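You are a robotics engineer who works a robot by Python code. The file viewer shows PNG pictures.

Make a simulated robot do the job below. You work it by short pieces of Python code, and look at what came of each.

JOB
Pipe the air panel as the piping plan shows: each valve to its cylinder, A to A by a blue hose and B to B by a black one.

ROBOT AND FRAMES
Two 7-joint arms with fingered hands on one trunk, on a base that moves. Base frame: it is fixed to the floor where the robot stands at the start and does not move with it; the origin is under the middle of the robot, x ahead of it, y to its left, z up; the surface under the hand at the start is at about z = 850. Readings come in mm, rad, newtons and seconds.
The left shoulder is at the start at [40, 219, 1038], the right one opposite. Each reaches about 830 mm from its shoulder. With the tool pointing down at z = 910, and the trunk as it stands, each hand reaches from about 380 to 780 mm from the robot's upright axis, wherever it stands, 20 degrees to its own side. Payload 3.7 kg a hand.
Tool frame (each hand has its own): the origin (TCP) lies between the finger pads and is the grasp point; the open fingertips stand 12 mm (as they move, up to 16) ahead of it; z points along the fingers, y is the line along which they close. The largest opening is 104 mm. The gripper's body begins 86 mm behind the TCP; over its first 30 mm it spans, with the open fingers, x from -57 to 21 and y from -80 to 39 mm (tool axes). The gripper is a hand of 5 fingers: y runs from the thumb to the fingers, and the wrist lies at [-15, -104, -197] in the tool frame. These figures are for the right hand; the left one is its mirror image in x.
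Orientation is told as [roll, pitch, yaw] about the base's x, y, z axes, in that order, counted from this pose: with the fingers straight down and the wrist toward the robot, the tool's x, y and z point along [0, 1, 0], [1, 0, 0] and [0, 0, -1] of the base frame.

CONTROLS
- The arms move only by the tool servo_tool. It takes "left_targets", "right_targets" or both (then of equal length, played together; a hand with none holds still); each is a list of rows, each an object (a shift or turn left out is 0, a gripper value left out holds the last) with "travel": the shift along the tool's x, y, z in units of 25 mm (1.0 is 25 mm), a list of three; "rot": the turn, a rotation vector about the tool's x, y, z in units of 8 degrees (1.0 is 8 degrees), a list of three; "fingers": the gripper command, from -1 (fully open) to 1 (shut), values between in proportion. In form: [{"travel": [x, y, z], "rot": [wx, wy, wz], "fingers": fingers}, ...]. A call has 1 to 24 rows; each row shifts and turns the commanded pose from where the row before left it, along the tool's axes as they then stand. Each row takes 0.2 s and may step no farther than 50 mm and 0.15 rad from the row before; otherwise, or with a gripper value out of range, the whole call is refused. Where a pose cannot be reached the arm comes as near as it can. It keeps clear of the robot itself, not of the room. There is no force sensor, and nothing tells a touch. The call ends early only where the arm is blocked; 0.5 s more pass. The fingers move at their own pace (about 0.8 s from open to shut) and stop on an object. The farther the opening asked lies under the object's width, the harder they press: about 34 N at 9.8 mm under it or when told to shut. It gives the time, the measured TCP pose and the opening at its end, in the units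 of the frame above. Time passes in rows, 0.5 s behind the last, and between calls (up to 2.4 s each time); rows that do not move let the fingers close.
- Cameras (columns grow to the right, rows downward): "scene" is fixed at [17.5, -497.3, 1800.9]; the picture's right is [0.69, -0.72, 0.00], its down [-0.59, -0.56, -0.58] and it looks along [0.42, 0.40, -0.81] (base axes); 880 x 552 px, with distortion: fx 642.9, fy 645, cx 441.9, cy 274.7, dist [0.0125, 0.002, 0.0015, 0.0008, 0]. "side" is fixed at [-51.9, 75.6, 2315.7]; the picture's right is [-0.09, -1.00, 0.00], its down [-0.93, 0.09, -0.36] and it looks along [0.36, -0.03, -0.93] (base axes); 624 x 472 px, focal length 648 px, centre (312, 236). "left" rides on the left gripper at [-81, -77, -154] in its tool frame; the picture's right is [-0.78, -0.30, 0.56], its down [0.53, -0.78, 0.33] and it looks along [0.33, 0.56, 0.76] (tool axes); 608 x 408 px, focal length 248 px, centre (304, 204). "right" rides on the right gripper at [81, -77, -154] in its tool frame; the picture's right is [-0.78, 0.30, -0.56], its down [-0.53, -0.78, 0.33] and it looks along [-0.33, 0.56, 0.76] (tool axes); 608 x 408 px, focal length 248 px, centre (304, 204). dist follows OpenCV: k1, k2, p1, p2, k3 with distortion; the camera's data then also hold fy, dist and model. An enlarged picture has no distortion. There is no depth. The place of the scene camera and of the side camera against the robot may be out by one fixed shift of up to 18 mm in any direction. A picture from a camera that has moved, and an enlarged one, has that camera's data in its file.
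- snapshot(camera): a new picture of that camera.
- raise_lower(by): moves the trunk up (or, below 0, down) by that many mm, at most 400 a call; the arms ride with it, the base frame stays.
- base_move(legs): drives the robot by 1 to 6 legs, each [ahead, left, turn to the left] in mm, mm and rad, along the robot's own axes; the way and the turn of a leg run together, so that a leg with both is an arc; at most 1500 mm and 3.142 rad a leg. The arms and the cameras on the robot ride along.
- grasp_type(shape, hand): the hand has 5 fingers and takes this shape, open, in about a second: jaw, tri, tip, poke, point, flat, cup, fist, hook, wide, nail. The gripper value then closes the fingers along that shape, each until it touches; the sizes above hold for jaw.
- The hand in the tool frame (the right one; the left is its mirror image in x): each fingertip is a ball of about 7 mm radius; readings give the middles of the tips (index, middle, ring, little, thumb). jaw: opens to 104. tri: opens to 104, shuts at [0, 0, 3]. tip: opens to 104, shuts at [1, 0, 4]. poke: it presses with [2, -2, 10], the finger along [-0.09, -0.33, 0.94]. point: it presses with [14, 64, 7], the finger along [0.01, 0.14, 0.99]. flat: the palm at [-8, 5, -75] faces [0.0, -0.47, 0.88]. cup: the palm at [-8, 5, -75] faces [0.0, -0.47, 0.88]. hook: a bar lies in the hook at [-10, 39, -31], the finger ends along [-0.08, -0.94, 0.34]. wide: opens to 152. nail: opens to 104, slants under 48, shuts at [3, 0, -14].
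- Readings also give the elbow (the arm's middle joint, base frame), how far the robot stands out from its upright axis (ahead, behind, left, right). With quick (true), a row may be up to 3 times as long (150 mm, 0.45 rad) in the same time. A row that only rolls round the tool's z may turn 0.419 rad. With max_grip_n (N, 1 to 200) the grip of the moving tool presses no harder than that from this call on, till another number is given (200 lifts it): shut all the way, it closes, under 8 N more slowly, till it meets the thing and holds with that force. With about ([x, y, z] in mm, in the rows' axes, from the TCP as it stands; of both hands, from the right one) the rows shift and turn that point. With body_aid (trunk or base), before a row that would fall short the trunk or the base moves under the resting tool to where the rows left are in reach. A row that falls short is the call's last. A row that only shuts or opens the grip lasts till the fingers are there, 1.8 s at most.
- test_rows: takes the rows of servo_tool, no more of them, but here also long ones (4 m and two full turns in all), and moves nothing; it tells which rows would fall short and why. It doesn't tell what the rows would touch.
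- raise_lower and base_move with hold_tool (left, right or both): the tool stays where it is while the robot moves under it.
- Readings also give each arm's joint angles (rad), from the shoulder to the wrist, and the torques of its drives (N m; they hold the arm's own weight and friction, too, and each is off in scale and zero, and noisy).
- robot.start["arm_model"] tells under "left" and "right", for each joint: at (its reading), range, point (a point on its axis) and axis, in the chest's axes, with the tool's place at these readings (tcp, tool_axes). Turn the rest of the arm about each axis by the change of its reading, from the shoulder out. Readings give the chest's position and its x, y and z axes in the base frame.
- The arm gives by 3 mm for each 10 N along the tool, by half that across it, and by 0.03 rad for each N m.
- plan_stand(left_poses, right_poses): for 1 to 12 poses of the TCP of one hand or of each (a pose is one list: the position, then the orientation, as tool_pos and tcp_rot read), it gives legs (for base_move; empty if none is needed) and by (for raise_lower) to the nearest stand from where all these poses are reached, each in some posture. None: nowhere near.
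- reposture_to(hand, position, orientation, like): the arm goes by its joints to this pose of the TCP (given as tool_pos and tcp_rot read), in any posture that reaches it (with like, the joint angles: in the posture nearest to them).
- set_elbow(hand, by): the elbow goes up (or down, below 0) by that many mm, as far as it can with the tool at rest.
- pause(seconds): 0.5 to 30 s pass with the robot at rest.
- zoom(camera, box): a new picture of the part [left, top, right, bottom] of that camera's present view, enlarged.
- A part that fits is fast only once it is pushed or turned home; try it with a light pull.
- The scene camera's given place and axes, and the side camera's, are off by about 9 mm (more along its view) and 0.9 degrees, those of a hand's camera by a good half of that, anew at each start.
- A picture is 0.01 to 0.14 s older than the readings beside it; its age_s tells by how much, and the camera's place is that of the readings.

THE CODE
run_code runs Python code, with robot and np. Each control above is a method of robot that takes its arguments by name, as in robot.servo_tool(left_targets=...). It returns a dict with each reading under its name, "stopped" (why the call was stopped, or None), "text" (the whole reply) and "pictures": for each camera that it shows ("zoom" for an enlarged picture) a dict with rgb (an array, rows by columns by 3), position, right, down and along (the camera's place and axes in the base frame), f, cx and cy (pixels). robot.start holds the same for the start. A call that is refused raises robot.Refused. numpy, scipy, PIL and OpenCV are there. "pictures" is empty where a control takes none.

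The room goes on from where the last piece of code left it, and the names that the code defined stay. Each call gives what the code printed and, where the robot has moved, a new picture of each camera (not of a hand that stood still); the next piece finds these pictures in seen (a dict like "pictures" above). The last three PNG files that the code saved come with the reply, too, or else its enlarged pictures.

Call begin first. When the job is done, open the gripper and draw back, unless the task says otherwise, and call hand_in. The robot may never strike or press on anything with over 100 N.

Request:
begin()

```text
The code runs in /workdir/runs/start0.
time: 0.0
left_tool_pos: [481.5, 29.0, 1126.9]
left_tcp_rot: [0.0, 0.001, -0.001]
left_grip_width: 103.2
left_shape: jaw
left_fingertips: [[-5.9, 58.6, 3.1], [10.3, 59.2, 4.0], [28.0, 59.1, 0.0], [42.9, 56.6, -18.8], [-0.5, -59.2, 2.0]]
left_joint angles: [1.936, 0.255, -1.07, 1.496, 1.243, -1.958, 1.108]
left_joint torques: [14.17, 0.19, 3.29, 0.56, -0.47, 0.82, 0.09]
left_elbow: [330.8, 279.8, 1160.4]
right_tool_pos: [342.8, -380.4, 1110.9]
right_tcp_rot: [0.002, 0.001, 0.0]
right_grip_width: 103.7
right_shape: jaw
right_fingertips: [[5.5, 57.9, 2.6], [-10.9, 58.5, 4.3], [-28.1, 59.0, 0.5], [-43.4, 57.2, -19.9], [0.5, -58.8, 1.7]]
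right_joint angles: [0.368, 1.958, 0.349, 1.936, 1.937, -1.485, 0.471]
right_joint torques: [3.43, 10.24, 5.31, -3.46, -0.47, 0.67, 0.06]
right_elbow: [10.9, -510.3, 1164.9]
trunk travel left (down, up): [-275.0, 196.0]
robot x, y, heading: [-0.4, -1.6, -0.002]
stands out: [557.0, 409.0, 354.0, 587.0]
chest position: [0.1, -0.7, 1036.4]
chest axes: [[1.0, 0.0, -0.0007], [0.0, 1.0, 0.0016], [0.0007, -0.0016, 1.0]]
at 0 s; pictures: scene, right, left, side
```

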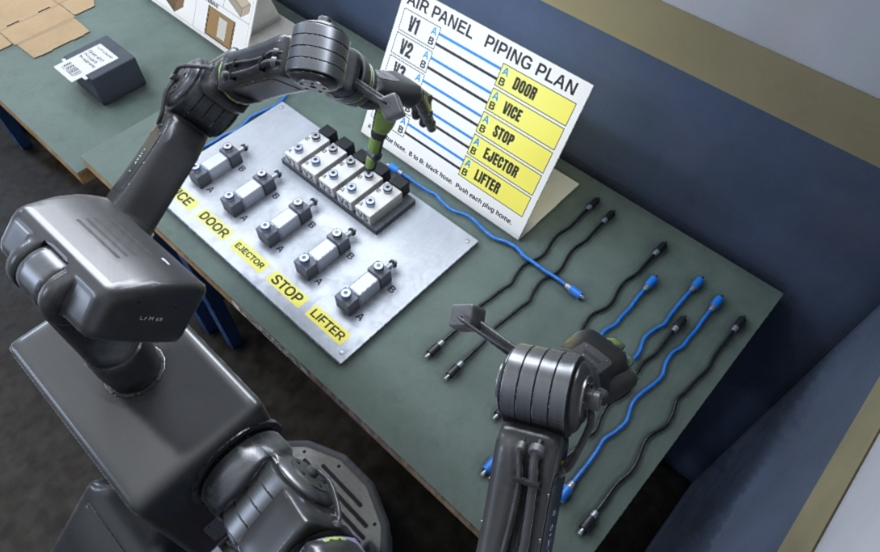

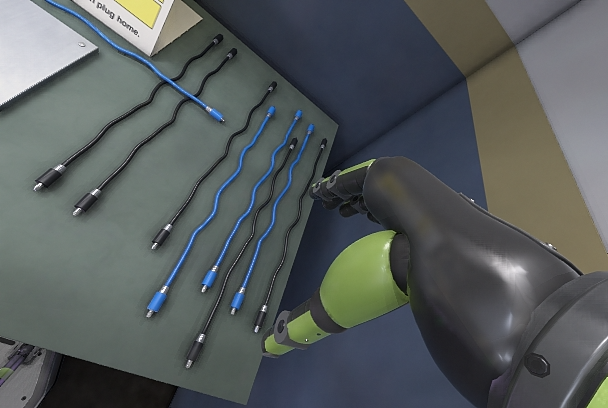

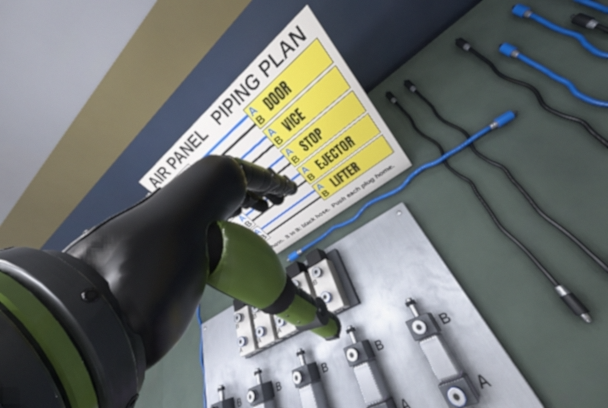

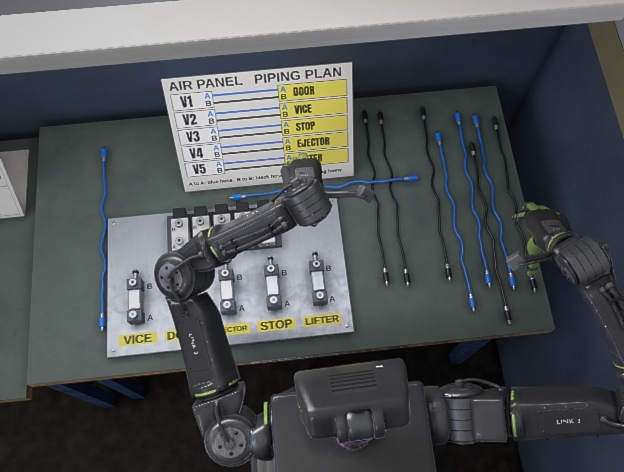

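```python
print(robot.start.keys())
for k,v in robot.start.items():
    if k not in('pictures','text'): print(k,v)
for c,p in robot.start['pictures'].items():
    print(c,{k:v for k,v in p.items() if k!='rgb'})
r=robot.zoom(camera='side',box=[150,50,370,210])
r=robot.zoom(camera='scene',box=[160,100,480,370])
r=robot.zoom(camera='side',box=[340,90,570,340])
print(r['text'])
```

```text
dict_keys(['stopped', 'text', 'time', 'left_tool_pos', 'left_tcp_rot', 'left_grip_width', 'left_shape', 'left_fingertips', 'left_joint angles', 'left_joint torques', 'left_elbow', 'right_tool_pos', 'right_tcp_rot', 'right_grip_width', 'right_shape', 'right_fingertips', 'right_joint angles', 'right_joint torques', 'right_elbow', 'trunk travel left (down, up)', 'robot x, y, heading', 'stands out', 'chest position', 'chest axes', 'pictures', 'arm_model'])
stopped None
time 0.0
left_tool_pos [481.5, 29.0, 1126.9]
left_tcp_rot [0.0, 0.001, -0.001]
left_grip_width 103.2
left_shape jaw
left_fingertips [[-5.9, 58.6, 3.1], [10.3, 59.2, 4.0], [28.0, 59.1, 0.0], [42.9, 56.6, -18.8], [-0.5, -59.2, 2.0]]
left_joint angles [1.936, 0.255, -1.07, 1.496, 1.243, -1.958, 1.108]
left_joint torques [14.17, 0.19, 3.29, 0.56, -0.47, 0.82, 0.09]
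left_elbow [330.8, 279.8, 1160.4]
right_tool_pos [342.8, -380.4, 1110.9]
right_tcp_rot [0.002, 0.001, 0.0]
right_grip_width 103.7
right_shape jaw
right_fingertips [[5.5, 57.9, 2.6], [-10.9, 58.5, 4.3], [-28.1, 59.0, 0.5], [-43.4, 57.2, -19.9], [0.5, -58.8, 1.7]]
right_joint angles [0.368, 1.958, 0.349, 1.936, 1.937, -1.485, 0.471]
right_joint torques [3.43, 10.24, 5.31, -3.46, -0.47, 0.67, 0.06]
right_elbow [10.9, -510.3, 1164.9]
trunk travel left (down, up) [-275.0, 196.0]
robot x, y, heading [-0.4, -1.6, -0.002]
stands out [557.0, 409.0, 354.0, 587.0]
chest position [0.1, -0.7, 1036.4]
chest axes [[1.0, 0.0, -0.0007], [0.0, 1.0, 0.0016], [0.0007, -0.0016, 1.0]]
arm_model {'left': {'at': [1.93505, 0.25499, -1.06954, 1.49557, 1.24355, -1.95896, 1.10759], 'range': [[-1.15192, 2.96706], [-0.40143, 2.56563], [-2.56563, 2.56563], [0.03491, 2.51327], [-2.86234, 2.86234], [-2.00713, 2.00713], [-3.00197, 3.00197]], 'point': [[39.3, 152.3, 0.4], [39.3, 220.8, 0.3], [125.3, 244.9, 33.1], [326.7, 284.1, 120.3], [354.4, 213.0, 178.2], [374.9, 48.5, 288.4], [408.0, 48.4, 244.5]], 'axis': [[0.0, -1.0, 0.0016], [-0.3569, 0.0015, 0.9341], [-0.9039, -0.2529, -0.345], [0.4263, -0.4662, -0.7752], [-0.1031, 0.8263, -0.5536], [-0.714, -0.449, -0.5372], [-0.602, 0.0019, 0.7985]], 'slides': [False, False, False, False, False, False, False], 'tcp': [479.4, 33.0, 91.3], 'tool_axes': [[-0.0008, 1.0, -0.0029], [1.0, 0.0008, 0.0002], [0.0003, -0.0029, -1.0]]}, 'right': {'at': [0.36809, 1.95878, 0.34976, 1.93644, 1.93662, -1.4851, 0.47072], 'range': [[-1.15192, 2.96706], [-0.40143, 2.56563], [-2.56563, 2.56563], [0.03491, 2.51327], [-2.86234, 2.86234], [-2.00713, 2.00713], [-3.00197, 3.00197]], 'point': [[39.3, -148.9, 0.9], [39.3, -217.4, 1.0], [26.3, -305.5, 34.7], [11.3, -508.3, 126.1], [85.4, -482.2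, 180.9], [236.8, -392.0, 273.6], [270.0, -392.1, 229.7]], 'axis': [[0.0, -1.0, 0.0016], [-0.9328, -0.0006, -0.3604], [-0.1364, -0.9251, 0.3545], [-0.633, 0.3566, 0.6871], [0.7604, 0.4528, 0.4656], [0.3619, -0.8907, 0.2751], [0.6023, -0.0018, -0.7983]], 'slides': [False, False, False, False, False, False, False], 'tcp': [341.4, -377.5, 76.4], 'tool_axes': [[0.0, 1.0, -0.0022], [1.0, 0.0, 0.0006], [0.0006, -0.0022, -1.0]]}}
scene {'position': array([  17.5, -497.3, 1800.9]), 'right': array([ 0.6932, -0.7207,  0.    ]), 'down': array([-0.5869, -0.5645, -0.5803]), 'along': array([ 0.4183,  0.4023, -0.8144]), 'f': 642.9, 'cx': 441.9, 'cy': 274.7, 'fy': 645.0, 'dist': array([0.0125, 0.002 , 0.0015, 0.0008, 0.    ]), 'model': 'radial', 'age_s': 0.038}
right {'position': array([ 265.7, -300.4, 1265.5]), 'right': array([ 0.2966, -0.7763,  0.5561]), 'down': array([-0.778 , -0.5341, -0.3307]), 'along': array([ 0.5537, -0.3346, -0.7625]), 'f': 248.5, 'cx': 304.0, 'cy': 204.0, 'age_s': 0.022}
left {'position': array([ 404.1,  -52.7, 1281.5]), 'right': array([-0.2945, -0.7768, -0.5567]), 'down': array([-0.7776,  0.5334, -0.3328]), 'along': array([ 0.5554,  0.3349, -0.7611]), 'f': 248.5, 'cx': 304.0, 'cy': 204.0, 'age_s': 0.025}
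side {'position': array([ -51.9,   75.6, 2315.7]), 'right': array([-0.0918, -0.9958,  0.    ]), 'down': array([-0.9291,  0.0856, -0.3597]), 'along': array([ 0.3582, -0.033 , -0.9331]), 'f': 648.4, 'cx': 312.0, 'cy': 236.0, 'age_s': 0.066}
1.89 times; it has an f, cx and cy of its own
at 0 s; pictures: 002_zoom.png, 003_zoom.png, 004_zoom.png
```

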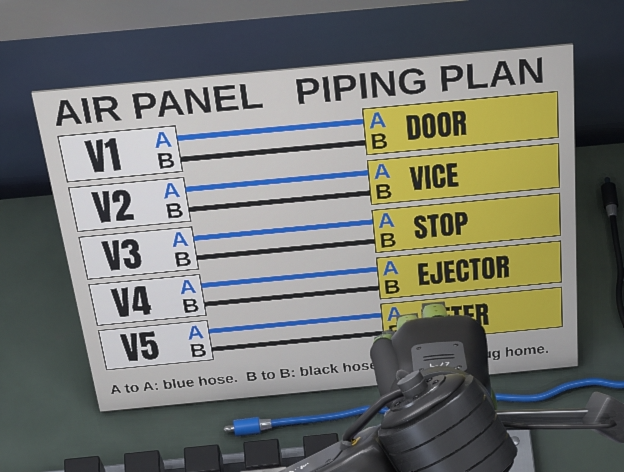

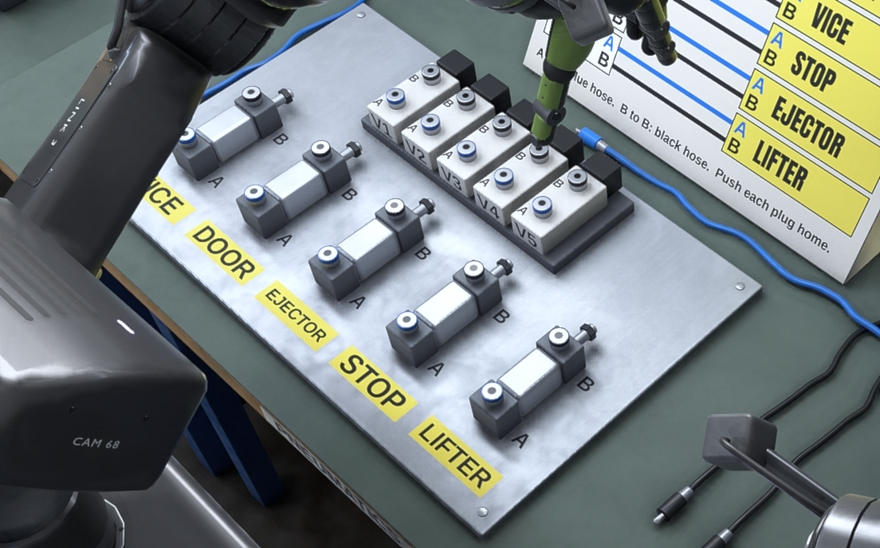

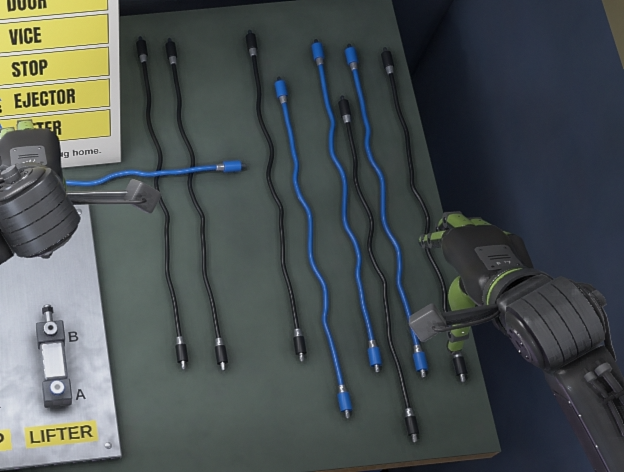

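```python
r=robot.zoom(camera='right',box=[20,140,170,240])
r=robot.zoom(camera='scene',box=[270,120,420,230])
r=robot.zoom(camera='left',box=[330,280,500,400])
```

```text
at 0 s; pictures: 005_zoom.png, 006_zoom.png, 007_zoom.png
```

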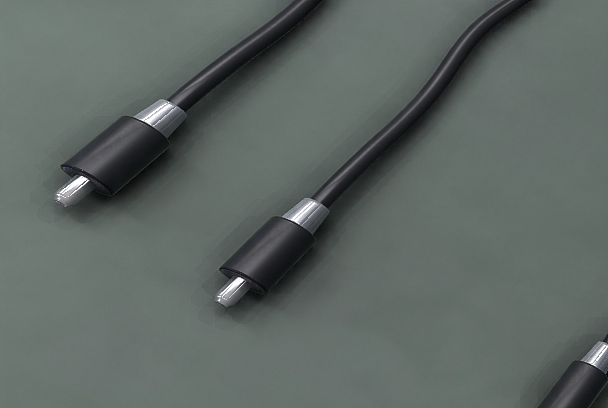

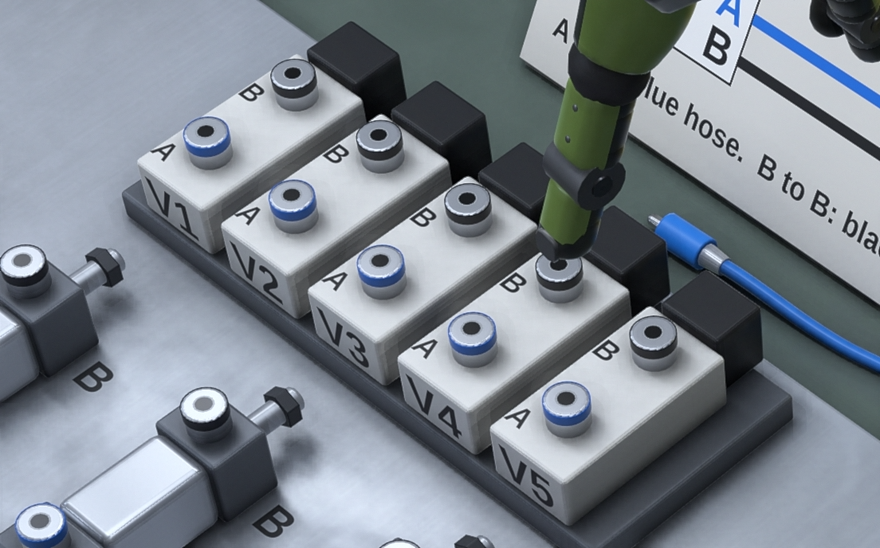

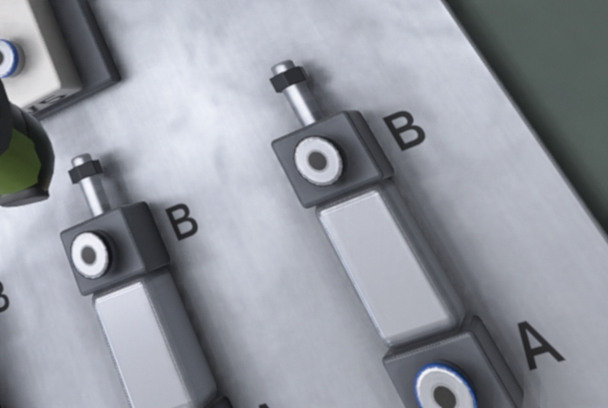

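```python
import time, os, cv2, pickle
print(os.getcwd())
from scipy.spatial.transform import Rotation as Rot
from scipy.optimize import least_squares
from PIL import Image, ImageDraw
np.set_printoptions(precision=3, suppress=True, linewidth=160)
R0=np.array([[0,1,0],[1,0,0],[0,0,-1.]]).T
def rpy2R(r): return Rot.from_euler('xyz',r).as_matrix()@R0
def R2rpy(R): return Rot.from_matrix(R@R0.T).as_euler('xyz')
def unit(v): v=np.array(v,float); return v/np.linalg.norm(v)
def rv(v): return Rot.from_rotvec(v).as_matrix()
S={'last':robot.start}
def upd(r):
    if 'left_tool_pos' in r: S['last']=r
    if r.get('stopped'): print('STOPPED:',r['stopped'])
    return r
def pose(h,r=None):
    r=r or S['last']; return np.array(r[h+'_tool_pos'],float), rpy2R(r[h+'_tcp_rot'])
def camR(p): return np.array([p['right'],p['down'],p['along']]).T
def ray(p,uv):
    uv=np.array(uv,float)
    if 'dist' in p and p.get('dist') is not None:
        K=np.array([[p['f'],0,p['cx']],[0,p.get('fy',p['f']),p['cy']],[0,0,1]])
        x,y=cv2.undistortPoints(uv.reshape(1,1,2),K,np.array(p['dist'])).ravel()
    else: x,y=(uv[0]-p['cx'])/p['f'],(uv[1]-p['cy'])/p.get('fy',p['f'])
    return np.array(p['position']),unit(camR(p)@[x,y,1])
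def onz(p,uv,z):
    o,d=ray(p,uv); return o+d*(z-o[2])/d[2]
def proj(p,X):
    X=np.atleast_2d(X); c=(X-p['position'])@camR(p)
    x,y=c[:,0]/c[:,2],c[:,1]/c[:,2]
    if p.get('dist') is not None:
        k1,k2,p1,p2,k3=p['dist']; r2=x*x+y*y; g=1+k1*r2+k2*r2*r2+k3*r2**3
        x,y=x*g+2*p1*x*y+p2*(r2+2*x*x), y*g+p1*(r2+2*y*y)+2*p2*x*y
    return np.squeeze(np.c_[p['f']*x+p['cx'],p.get('fy',p['f'])*y+p['cy']])
def tri(rays):
    A=np.zeros((3,3));b=np.zeros(3)
    for o,d in rays:
        M=np.eye(3)-np.outer(d,d);A+=M;b+=M@o
    X=np.linalg.solve(A,b)
    return X,[round(float(np.linalg.norm(np.cross(X-o,d))),2) for o,d in rays]
P=robot.start['pictures']
print(tri([ray(P['scene'],(346,295)),ray(P['side'],(320,293)),ray(P['left'],(455,393))]))
print(tri([ray(P['scene'],(363,222.5)),ray(P['side'],(319,268))]))
print(tri([ray(P['scene'],(427,357)),ray(P['side'],(387,286)),ray(P['right'],(35,189))]))
for uv in [(104,148),(102,331),(231,198),(417,178),(108,357),(354,332),(108,217),(28,386),(555,330),(182,192),(353,173),(387,286),(365,111),(508,324),(535,292),(494,115)]:
    print(uv,onz(P['side'],uv,855))
print([m for m in dir(robot) if not m.startswith('_')])
```

```text
/workdir/runs/start0
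(array([342.207,  22.734, 914.355]), [9.83, 6.01, 4.23])
(array([ 371.907,   20.656, 1059.87 ]), [12.24, 12.24])
(array([ 356.131, -138.223,  873.459]), [3.97, 6.11, 9.71])
(104, 148) [796.729 529.569 855.   ]
(102, 331) [321.209 523.167 855.   ]
(231, 198) [627.373 213.95  855.   ]
(417, 178) [ 639.507 -251.77   855.   ]
(108, 357) [260.181 508.269 855.   ]
(354, 332) [266.042 -50.024 855.   ]
(108, 217) [604.078 515.43  855.   ]
(28, 386) [211.796 683.507 855.   ]
(555, 330) [ 228.458 -508.215  855.   ]
(182, 192) [654.833 334.151 855.   ]
(353, 173) [668.031 -94.002 855.   ]
(387, 286) [ 367.588 -139.639  855.   ]
(365, 111) [ 844.063 -145.763  855.   ]
(508, 324) [ 252.097 -403.995  855.   ]
(535, 292) [ 321.37  -482.046  855.   ]
(494, 115) [ 801.293 -478.48   855.   ]
['Refused', 'start']
at 0 s; pictures: none, as the robot has not moved
```

```python
def show(r=None,h=None):
    r=r or S['last']
    for hh in ([h] if h else ['left','right']):
        print(hh,'pos',r[hh+'_tool_pos'],'rot',r[hh+'_tcp_rot'],'w',r[hh+'_grip_width'],'q',r[hh+'_joint angles'],'elb',r[hh+'_elbow'])
    print('t',r['time'],'base',r['robot x, y, heading'],'trunk',r['trunk travel left (down, up)'],'chest',r['chest position'])
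def grip(h,f,maxn=None,n=1):
    kw={h+'_targets':[{'fingers':f}]*n}
    if maxn: kw['max_grip_n']=maxn
    return upd(robot.servo_tool(**kw))
ims=[]
for sh in ['tip','tri','nail']:
    r=upd(robot.grasp_type(shape=sh,hand='right'))
    print(sh,r['right_grip_width'],r['right_fingertips'])
    for f in [0.3,0.7,1.0]:
        r=grip('right',f)
        print('  ',f,r['right_grip_width'],r['right_fingertips'],list(r['pictures'].keys()))
        if f==0.7:
            z=robot.zoom(camera='right',box=[180,100,480,400]); ims.append(z['pictures']['zoom']['rgb'])
    r=grip('right',-1)
print(r['text'])
print([i.shape for i in ims])
Image.fromarray(np.hstack(ims)).save('a.png')
```

```text
tip 103.2 [[0.7, 58.1, 3.2], [-9.4, -3.8, -42.1], [-25.2, -8.5, -50.4], [-36.6, -8.9, -55.0], [0.5, -58.8, 1.7]]
   0.3 34.4 [[0.0, 25.1, 4.0], [-9.6, -3.9, -47.0], [-24.9, -6.8, -55.1], [-36.6, -7.0, -62.2], [-0.5, -26.0, 2.6]] []
   0.7 13.3 [[-0.4, 13.6, 4.2], [-9.6, -3.9, -47.0], [-24.9, -6.8, -55.1], [-36.6, -7.0, -62.2], [0.4, -15.9, 3.0]] []
   1.0 0.0 [[2.1, 3.2, 4.0], [-9.3, -4.0, -49.4], [-25.1, -6.8, -58.6], [-36.3, -8.1, -63.8], [-0.4, -5.1, 2.7]] []
tri 94.6 [[8.4, 58.8, 2.9], [-7.7, 54.8, 4.2], [-24.9, -7.5, -56.0], [-36.1, -7.8, -62.3], [-0.6, -59.9, 2.8]]
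   0.3 33.2 [[8.1, 24.6, 3.9], [-9.4, 24.6, 3.9], [-25.2, -7.2, -56.0], [-37.9, -8.0, -61.4], [-0.4, -23.9, 2.8]] []
   0.7 17.6 [[7.8, 14.7, 3.4], [-8.9, 15.0, 3.8], [-25.2, -7.2, -56.0], [-36.6, -8.5, -62.6], [0.2, -16.4, 2.7]] []
   1.0 0.0 [[8.2, 4.1, 4.1], [-8.7, 6.1, 3.0], [-25.1, -6.6, -55.9], [-36.6, -8.5, -62.6], [-0.8, -3.3, 3.4]] []
nail 97.2 [[1.2, 57.3, 1.9], [-8.9, -4.4, -42.7], [-25.3, -7.6, -54.8], [-36.6, -8.5, -62.6], [-0.4, -58.7, 1.0]]
   0.3 36.3 [[1.3, 23.9, -14.0], [-8.5, -4.4, -47.4], [-25.3, -7.6, -54.8], [-37.6, -7.7, -62.0], [0.8, -26.8, -15.2]] []
   0.7 13.5 [[4.3, 11.3, -15.2], [-9.1, -3.5, -48.0], [-24.4, -6.8, -56.2], [-37.6, -7.7, -62.0], [2.5, -13.0, -16.5]] []
   1.0 0.0 [[3.6, 5.3, -13.7], [-8.9, -4.2, -47.3], [-24.2, -6.8, -54.8], [-36.9, -8.0, -61.8], [2.9, -8.4, -15.0]] []
time: 32.2
left_tool_pos: [481.6, 28.5, 1127.1]
left_tcp_rot: [0.002, 0.001, -0.001]
left_grip_width: 103.2
left_shape: jaw
left_fingertips: [[-5.9, 58.6, 3.1], [10.3, 59.2, 4.0], [28.0, 59.1, 0.0], [42.9, 56.6, -18.8], [-0.5, -59.2, 2.0]]
left_joint angles: [1.936, 0.253, -1.07, 1.492, 1.243, -1.96, 1.107]
left_joint torques: [13.45, 0.41, 3.14, 0.18, -0.49, 0.78, 0.1]
left_elbow: [330.8, 279.8, 1160.4]
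right_tool_pos: [342.7, -379.6, 1112.4]
right_tcp_rot: [0.002, 0.002, 0.0]
right_grip_width: 98.2
right_shape: nail
right_fingertips: [[0.0, 58.4, 1.9], [-8.9, -4.2, -47.3], [-24.2, -6.8, -54.8], [-36.9, -8.0, -61.8], [0.4, -59.7, 1.9]]
right_joint angles: [0.367, 1.965, 0.354, 1.936, 1.943, -1.485, 0.473]
right_joint torques: [3.01, 9.53, 5.28, -3.58, -0.44, 0.58, 0.05]
right_elbow: [13.3, -508.6, 1162.5]
right joints allow a turn about the tool's z of: [1.92, -1.92]
trunk travel left (down, up): [-275.0, 196.0]
robot x, y, heading: [-0.4, -1.6, -0.002]
stands out: [557.0, 409.0, 354.0, 587.0]
chest position: [0.1, -0.7, 1036.4]
chest axes: [[1.0, 0.0, -0.0007], [0.0, 1.0, 0.0016], [0.0007, -0.0016, 1.0]]
[(408, 608, 3), (408, 608, 3), (408, 608, 3)]
at 32 s; pictures: scene, right, side, a.png
```

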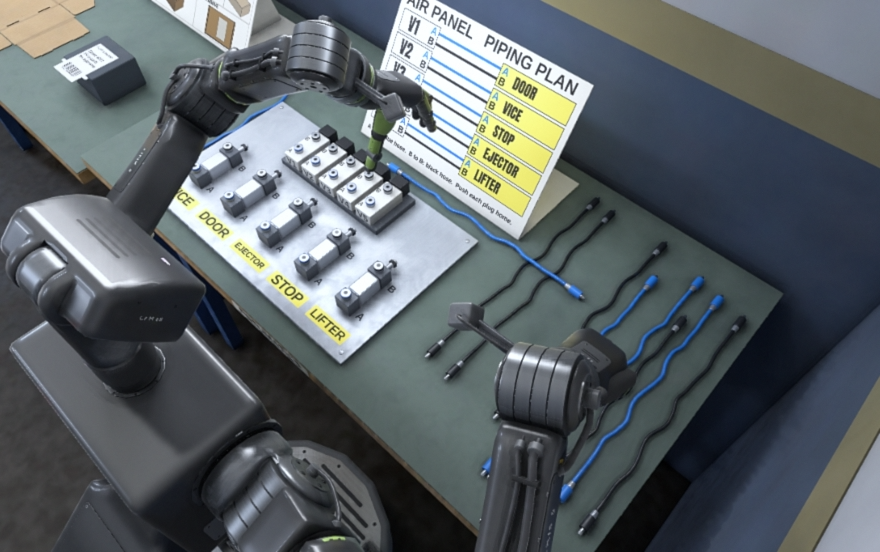

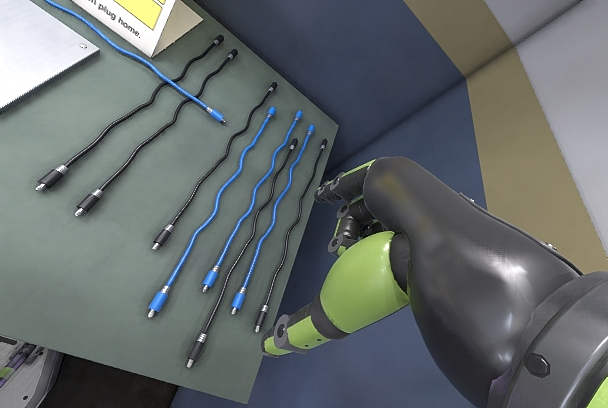

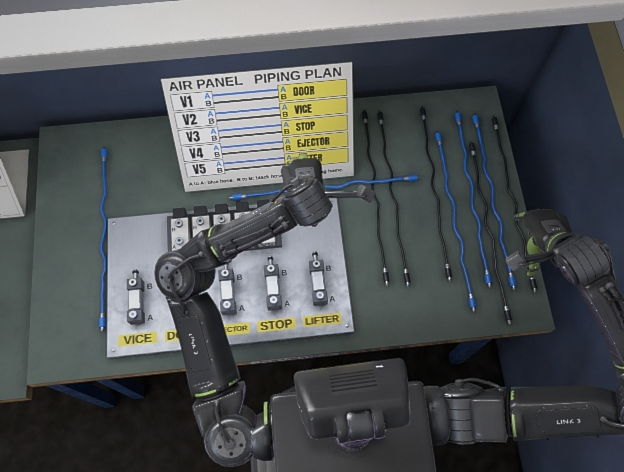

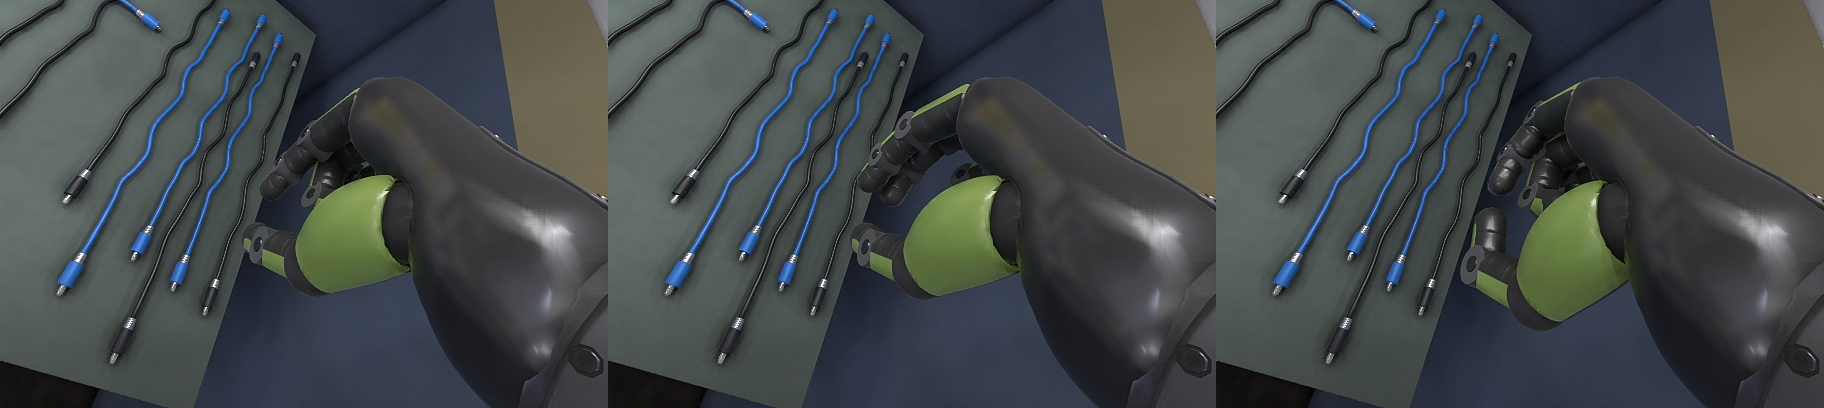

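```python
def mkrows(p0,Ra,p1,Rb,step=40,astep=0.12,n=None):
    d=np.array(p1,float)-p0; w=Rot.from_matrix(Ra.T@Rb).as_rotvec()
    n=n or max(1,int(np.ceil(max(np.linalg.norm(d)/step,np.linalg.norm(w)/astep))))
    rows=[];R=Ra.copy()
    for i in range(n):
        rows.append({'travel':[float(x) for x in R.T@d/n/25],'rot':[float(x) for x in w/n/np.radians(8)]})
        R=R@rv(w/n)
    return rows
def path_rows(h,wps,step=40,astep=0.12,start=None):
    p,R=start or pose(h); rows=[]
    for p1,R1 in wps:
        R1=R if R1 is None else R1
        rows+=mkrows(p,R,p1,R1,step,astep); p,R=np.array(p1,float),R1
    return rows
def err(h,p,R):
    q,Q=pose(h); return np.array(p)-q, np.degrees(Rot.from_matrix(R@Q.T).as_rotvec())
def move(h,p,R=None,step=40,astep=0.12,via=(),quiet=False,**kw):
    if R is None: R=pose(h)[1]
    rows=path_rows(h,list(via)+[(p,R)],step,astep)
    for i in range(0,len(rows),24):
        r=upd(robot.servo_tool(**{h+'_targets':rows[i:i+24]},**kw))
        if r['stopped']: break
    e=err(h,p,R)
    if not quiet: print('move',h,'err',e[0],e[1])
    return r
rows=path_rows('left',[([400,480,1150],rpy2R([0,0,0.3]))])
t=robot.test_rows(left_targets=rows); print(t)
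```

```text
{'stopped': None, 'text': 'every row is in reach\nleft fingertips at the last pose, as now bent (base frame): [[455.0, 493.0, 1147.0], [451.0, 510.0, 1146.0], [447.0, 526.0, 1150.0], [439.0, 540.0, 1169.0], [341.0, 464.0, 1148.0]]', 'every row is in reach': '', 'left fingertips at the last pose, as now bent (base frame)': [[455.0, 493.0, 1147.0], [451.0, 510.0, 1146.0], [447.0, 526.0, 1150.0], [439.0, 540.0, 1169.0], [341.0, 464.0, 1148.0]], 'pictures': {}}
at 32 s; pictures: scene, side
```

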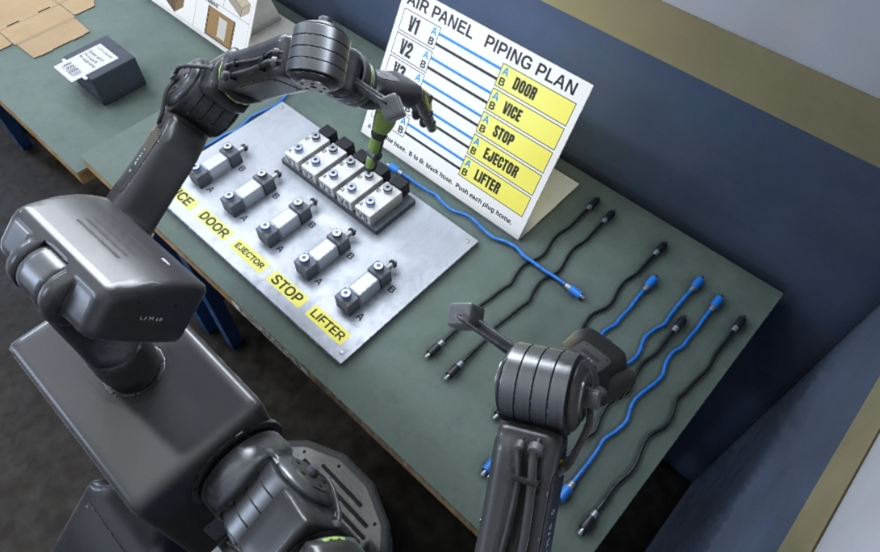

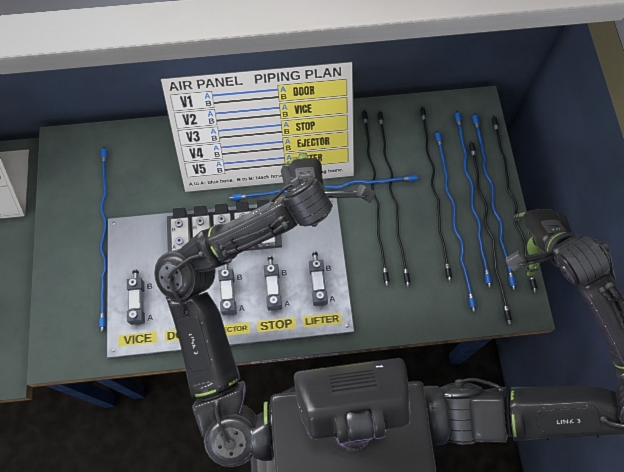

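```python
r=move('left',[400,520,1150],rpy2R([0,0,0.0]))
show()
print(r['pictures'].keys())
z=robot.zoom(camera='side',box=[90,170,370,370])
```

```text
move left err [ 1.9 -2.1 -0.1] [-0.    -0.057  0.057]
left pos [398.1, 522.1, 1150.1] rot [0.0, 0.001, -0.001] w 103.2 q [2.203, 1.272, -1.223, 1.29, 1.47, -1.892, 0.0] elb [128.6, 517.7, 1108.8]
right pos [342.2, -379.3, 1113.4] rot [0.0, 0.001, 0.0] w 98.2 q [0.367, 1.963, 0.353, 1.932, 1.943, -1.487, 0.469] elb [11.7, -510.4, 1163.0]
t 35.8 base [-0.4, -1.6, -0.002] trunk [-275.0, 196.0] chest [-0.5, 0.2, 1037.3]
dict_keys([])
at 36 s; pictures: scene, left, side, 030_zoom.png
```

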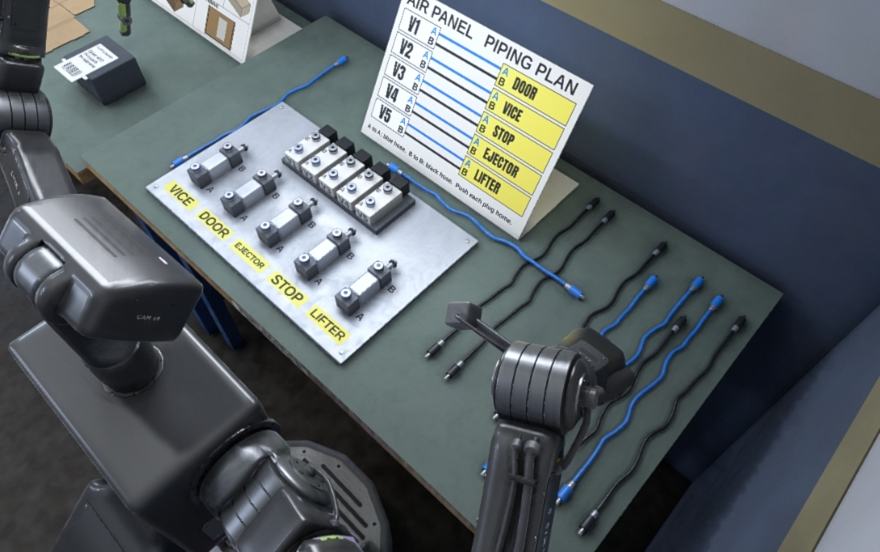

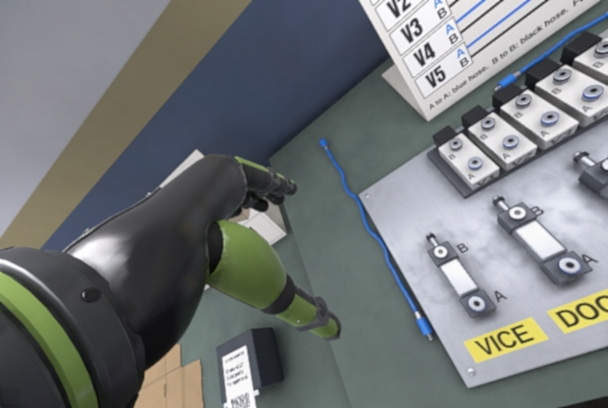

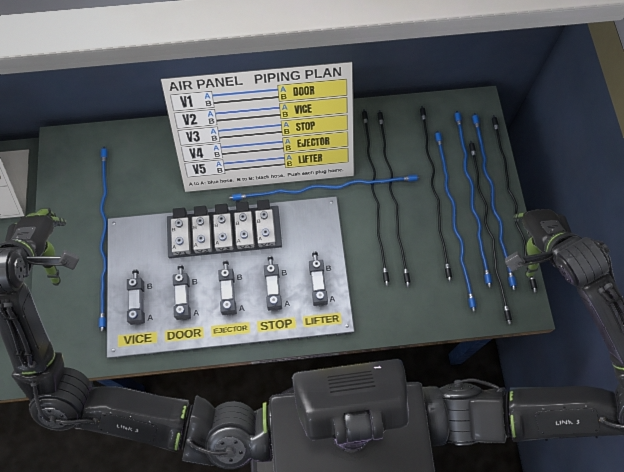

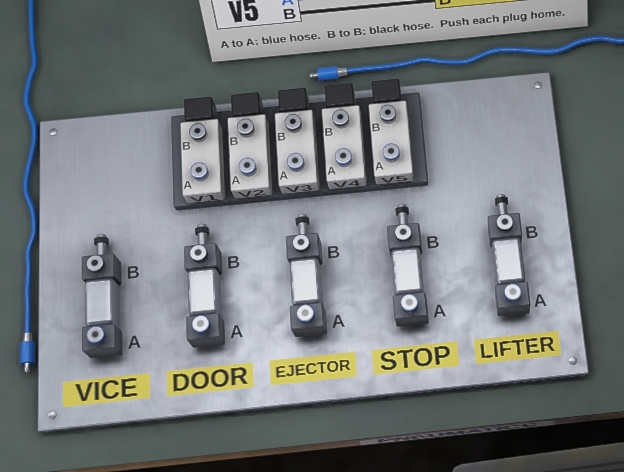

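```python
def zoom(cam,box):
    return robot.zoom(camera=cam,box=[float(b) for b in box])['pictures']['zoom']
def snap(cam):
    r=robot.snapshot(camera=cam); return r['pictures'][cam]
zs=z['pictures']['zoom']
names=[f'V{i}{k}' for i in range(1,6) for k in 'AB']+[c+k for c in ['VICE','DOOR','EJECTOR','STOP','LIFTER'] for k in 'AB']
px=[(199,170),(197,130),(247,165),(245,125),(295,160),(293,121),(343,156),(340,117),(391,151),(387,112),
(95,334),(95,263),(201,323),(200,252),(305,313),(301,242),(408,302),(403,232),(512,291),(504,222)]
zc=zoom('scene',[160,100,480,370])
pc=[(395,96),(431,72),(430,122),(466,97),(466,148),(502,122),(503,175),(540,149),(542,204),(578,176),
(187,137),(251,93),(254,193),(321,148),(328,253),(395,206),(407,320),(474,269),(492,391),(559,335)]
ports={}
for n,a,b in zip(names,px,pc):
    X,e=tri([ray(zs,a),ray(zc,b)]); ports[n]=X; print(n,X,e)
def ortho(p,c,half=15,res=8,ax=None):
    u=(np.arange(int(2*half*res))+0.5)/res-half
    e1,e2=ax if ax is not None else (np.array([0,-1.,0]),np.array([-1.,0,0]))
    U,V=np.meshgrid(u,u); X=np.array(c)+U[...,None]*e1+V[...,None]*e2
    uv=proj(p,X.reshape(-1,3)).reshape(len(u),len(u),2).astype(np.float32)
    return cv2.remap(p['rgb'],uv[...,0]-PO,uv[...,1]-PO,cv2.INTER_CUBIC)
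PO=0.5
print({k:v for k,v in zs.items() if k!='rgb'})
```

```text
V1A [485.342 326.786 947.197] [4.72, 4.72]
V1B [529.623 328.161 946.774] [4.63, 4.63]
V2A [487.128 278.596 945.229] [4.68, 4.68]
V2B [531.101 279.296 945.792] [4.61, 4.61]
V3A [488.588 229.965 944.595] [4.46, 4.46]
V3B [531.651 230.028 946.094] [3.91, 3.91]
V4A [489.338 181.145 944.05 ] [3.84, 3.84]
V4B [533.803 181.941 942.894] [3.2, 3.2]
V5A [491.321 132.263 941.653] [3.79, 3.79]
V5B [535.3   133.464 942.075] [3.2, 3.2]
VICEA [325.795 432.7   936.663] [6.06, 6.06]
VICEB [397.192 431.774 942.795] [5.34, 5.34]
DOORA [327.12  329.193 938.068] [5.9, 5.9]
DOORB [399.997 328.457 940.699] [5.12, 5.12]
EJECTORA [329.873 227.664 935.702] [4.6, 4.6]
EJECTORB [403.6   228.512 935.777] [4.41, 4.41]
STOPA [333.266 126.341 930.071] [4.64, 4.64]
STOPB [406.33  126.285 932.029] [4.08, 4.08]
LIFTERA [335.852  22.736 927.947] [4.43, 4.43]
LIFTERB [409.271  23.924 929.463] [3.28, 3.28]
{'position': array([ -51.9,   75.6, 2315.7]), 'right': array([-0.092, -0.996,  0.   ]), 'down': array([-0.929,  0.086, -0.36 ]), 'along': array([ 0.358, -0.033, -0.933]), 'f': 1445.0, 'cx': 494.7, 'cy': 160.2, 'age_s': 0.1}
at 36 s; pictures: 032_zoom.png
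```

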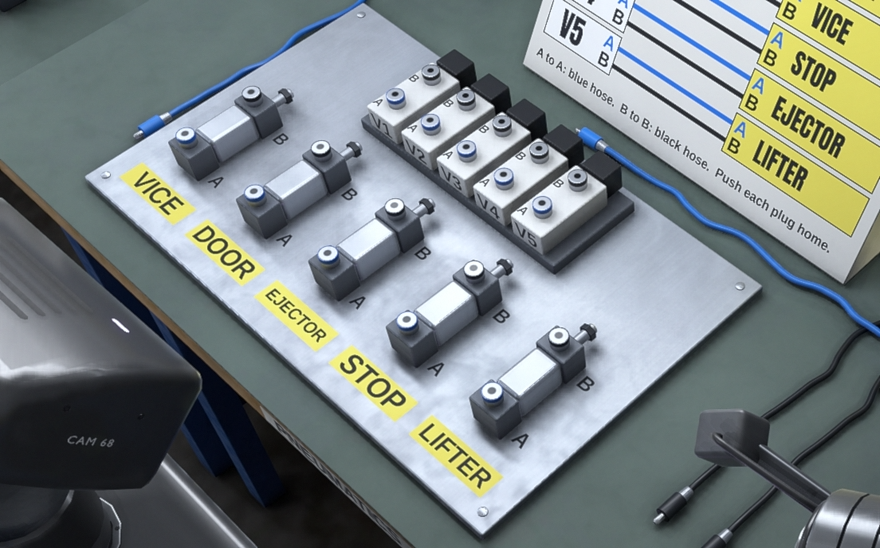

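```python
views=[]
def survey(h,pts,mag=3):
    p=snap(h); P_,R_=pose(h)
    uv=proj(p,np.array(pts)); tiles=[]
    w,hh=608/mag,408/mag
    todo=[u for u in uv if 5<u[0]<603 and 5<u[1]<403]
    while todo:
        u=min(todo,key=lambda a:a[0]); 
        cand=[a for a in todo if a[0]<u[0]+w-50 and abs(a[1]-u[1])<hh-50]
        cand.sort(key=lambda a:a[1]); cand=[a for a in cand if a[1]<cand[0][1]+hh-50]
        c=(np.min(cand,0)+np.max(cand,0))/2
        l=np.clip(c[0]-w/2,0,608-w);t=np.clip(c[1]-hh/2,0,408-hh)
        tiles.append(zoom(h,[l,t,l+w,t+hh]))
        todo=[a for a in todo if not any(a is b for b in cand)]
    views.append(dict(h=h,full=p,tiles=tiles,p=P_,R=R_,r={k:v for k,v in S['last'].items() if k!='pictures'}))
    return p
def reach(h,p,R,via=()):
    rows=path_rows(h,list(via)+[(p,R)],step=200,astep=0.5)
    t=robot.test_rows(**{h+'_targets':rows}); 
    return t['text'].startswith('every row is in reach'),t['text']
guess=[ports[n]*[1,1,0]+[0,0,910] for n in names]
ims=[survey('left',guess)['rgb']]
for p,r in [([400,440,1060],[0,0,0]),([430,330,1060],[-0.4,0,0]),([420,330,1070],[0,0,0.6]),([400,330,1080],[-0.3,0,-0.6]),([430,230,1060],[0,0.3,0])]:
    ok,t=reach('left',p,rpy2R(r))
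    if not ok: print(t); continue
    move('left',p,rpy2R(r)); ims.append(survey('left',guess)['rgb'])
def montage(ims,cols=3,name='a.png'):
    H=max(i.shape[0] for i in ims);W=max(i.shape[1] for i in ims)
    rows=(len(ims)+cols-1)//cols; M=np.zeros((rows*H,min(cols,len(ims))*W,3),np.uint8)
    for k,i in enumerate(ims): M[k//cols*H:k//cols*H+i.shape[0],k%cols*W:k%cols*W+i.shape[1]]=i
    Image.fromarray(M).save(name)
montage(ims); print([len(v['tiles']) for v in views]); show()
```

```text
move left err [-1.3 -0.1 -0.7] [-0.115 -0.057 -0.057]
move left err [ 2.   1.7 -2.4] [ 0.344 -0.057 -0.   ]
move left err [-1.2 -0.8  1.8] [-0.183  0.57  -0.171]
move left err [-0.9 -1.6  1. ] [ 0.327 -0.434  0.286]
move left err [2.5 2.2 0.1] [-0.383  0.057  0.118]
[4, 5, 5, 4, 4, 6]
left pos [427.5, 227.8, 1059.9] rot [0.007, 0.299, 0.0] w 103.5 q [2.105, 0.881, -1.47, 1.749, 1.73, -1.792, 0.885] elb [226.3, 452.8, 1151.2]
right pos [341.2, -379.2, 1113.2] rot [0.002, 0.002, 0.0] w 98.2 q [0.368, 1.962, 0.353, 1.934, 1.941, -1.487, 0.471] elb [9.6, -511.5, 1163.6]
t 45.2 base [-0.4, -1.6, -0.002] trunk [-275.0, 196.0] chest [-0.6, -0.8, 1037.6]
at 45 s; pictures: scene, left, side, a.png
```

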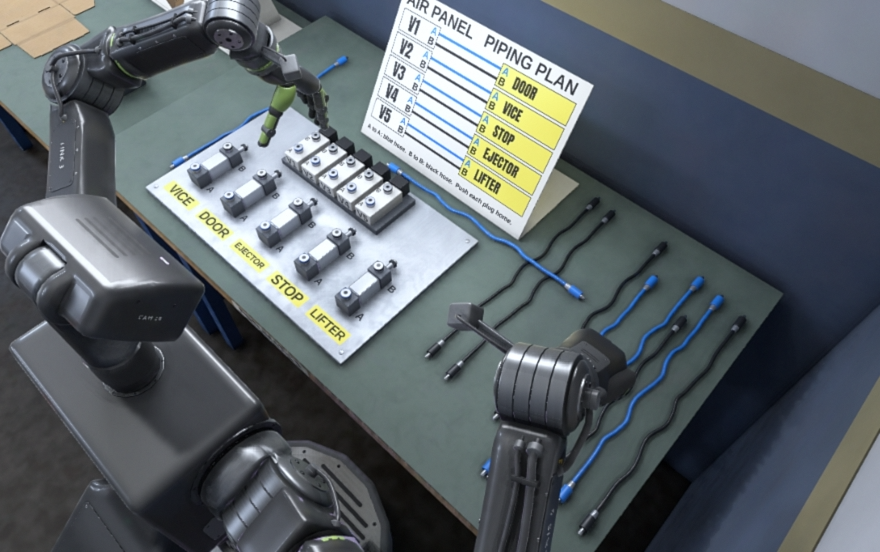

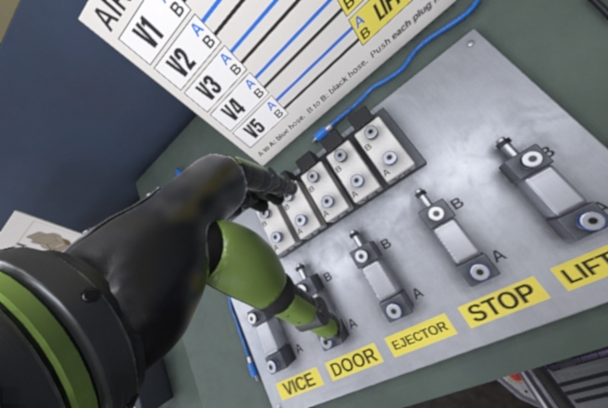

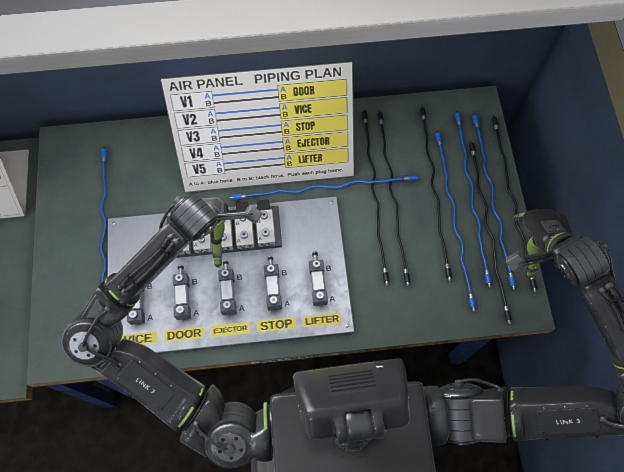

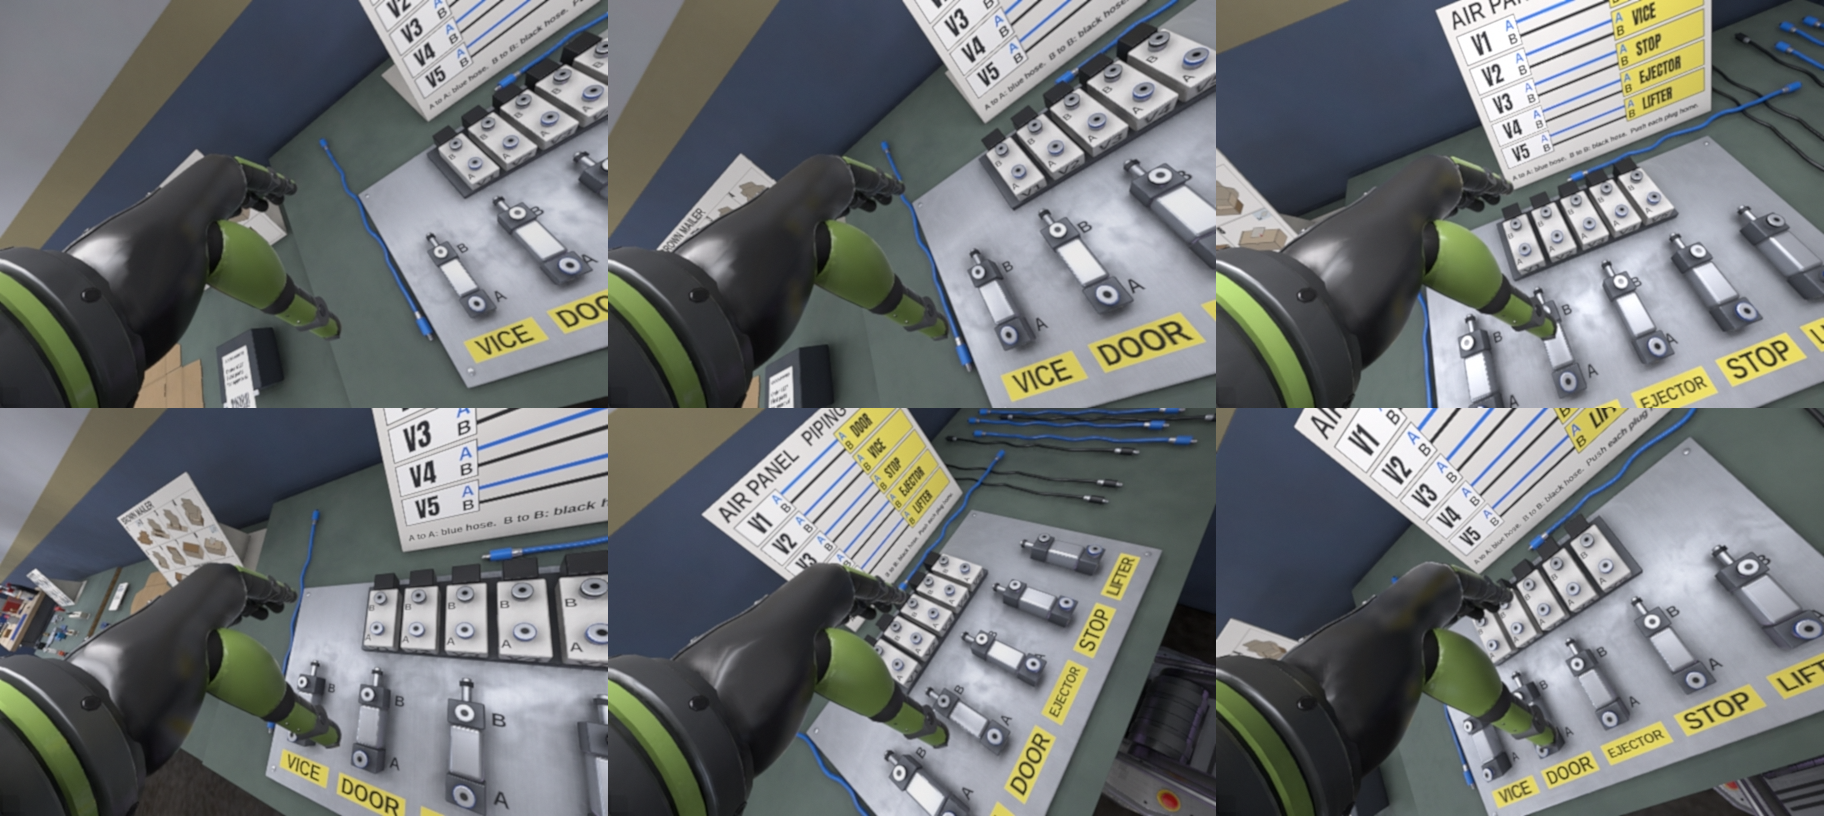

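```python
move('left',[400,540,1150],rpy2R([0,0,0.0]))
upd(robot.grasp_type(shape='tip',hand='right')); grip('right',0.7)
ims=[]
for p,r in [([400,-180,1100],[0,0,0]),([420,-30,1060],[0,0,0]),([430,100,1060],[0.4,0,0]),([420,100,1070],[0.3,0,0.6]),([430,150,1060],[0.8,0,0.3]),([420,50,1080],[0.3,0,-0.5]),([430,150,1060],[0,0.3,0.4]),([430,60,1040],[-0.3,0,0.4])]:
    ok,t=reach('right',p,rpy2R(r))
    if not ok: print(t); continue
    move('right',p,rpy2R(r)); ims.append(survey('right',guess)['rgb'])
montage(ims); print([len(v['tiles']) for v in views]); show()
```

```text
move left err [ 0.3 -3.9  2.5] [ 0.115 -0.286 -0.   ]
move right err [ 1.7 -0.9  0. ] [ 0.    -0.057  0.   ]
right hand would fall short: row 1 (row 1: joint 2 at its end (1 is at the shoulder); short by 51.0 mm and 0.017 rad; another posture of the arm reaches the last pose; with body_aid the robot looks for a place from which the rows are in reach)
right fingertips at the last pose, as now bent (base frame): [[435.0, -32.0, 1056.0], [418.0, -41.0, 1107.0], [414.0, -57.0, 1115.0], [413.0, -68.0, 1122.0], [405.0, -32.0, 1057.0]]
right hand would fall short: row 2 (row 2: joint 2 at its end (1 is at the shoulder); short by 141.0 mm and 0.209 rad; another posture of the arm reaches the last pose; with body_aid the robot looks for a place from which the rows are in reach)
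right fingertips at the last pose, as now bent (base frame): [[445.0, 100.0, 1056.0], [428.0, 72.0, 1099.0], [424.0, 54.0, 1100.0], [423.0, 41.0, 1103.0], [415.0, 99.0, 1057.0]]
right hand would fall short: row 2 (row 2: joint 2 at its end (1 is at the shoulder); short by 121.0 mm and 0.297 rad; another posture of the arm reaches the last pose; with body_aid the robot looks for a place from which the rows are in reach)
right fingertips at the last pose, as now bent (base frame): [[432.0, 107.0, 1066.0], [431.0, 78.0, 1112.0], [438.0, 61.0, 1115.0], [444.0, 50.0, 1118.0], [407.0, 90.0, 1066.0]]
right hand would fall short: row 2 (row 2: joint 2 at its end (1 is at the shoulder); short by 113.0 mm and 0.279 rad; another posture of the arm reaches the last pose; with body_aid the robot looks for a place from which the rows are in reach)
right fingertips at the last pose, as now bent (base frame): [[444.0, 155.0, 1056.0], [440.0, 109.0, 1086.0], [441.0, 92.0, 1080.0], [444.0, 80.0, 1077.0], [415.0, 146.0, 1057.0]]
right hand would fall short: row 1, 2 (row 1: joint 2 at its end (1 is at the shoulder); short by 13.0 mm and 0.035 rad; another posture of the arm reaches the last pose; with body_aid the robot looks for a place from which the rows are in reach)
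right fingertips at the last pose, as now bent (base frame): [[434.0, 43.0, 1076.0], [407.0, 30.0, 1122.0], [396.0, 17.0, 1125.0], [389.0, 6.0, 1128.0], [407.0, 57.0, 1077.0]]
right hand would fall short: row 1, 2 (row 1: joint 2 at its end (1 is at the shoulder); short by 67.0 mm and 0.105 rad; another posture of the arm reaches the last pose; with body_aid the robot looks for a place from which the rows are in reach)
right fingertips at the last pose, as now bent (base frame): [[442.0, 153.0, 1051.0], [445.0, 144.0, 1105.0], [449.0, 129.0, 1114.0], [455.0, 119.0, 1121.0], [416.0, 142.0, 1061.0]]
right hand would fall short: row 1, 2 (row 1: joint 2 at its end (1 is at the shoulder); short by 27.0 mm and 0.052 rad; another posture of the arm reaches the last pose; with body_aid the robot looks for a place from which the rows are in reach)
right fingertips at the last pose, as now bent (base frame): [[444.0, 63.0, 1036.0], [426.0, 62.0, 1087.0], [427.0, 49.0, 1099.0], [430.0, 40.0, 1109.0], [417.0, 51.0, 1037.0]]
[4, 5, 5, 4, 4, 6, 2]
left pos [400.2, 543.8, 1147.7] rot [-0.002, 0.005, 0.0] w 103.5 q [2.281, 1.272, -1.335, 1.215, 1.48, -1.861, -0.068] elb [119.7, 516.8, 1115.7]
right pos [398.3, -179.1, 1100.0] rot [0.0, 0.001, 0.0] w 15.0 q [-0.164, 2.445, 0.784, 2.005, 2.019, -1.154, 0.984] elb [94.3, -413.7, 1284.8]
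t 53.2 base [-0.4, -1.6, -0.002] trunk [-275.0, 196.0] chest [-1.5, 0.9, 1037.2]
at 53 s; pictures: scene, right, left, side, a.png
```

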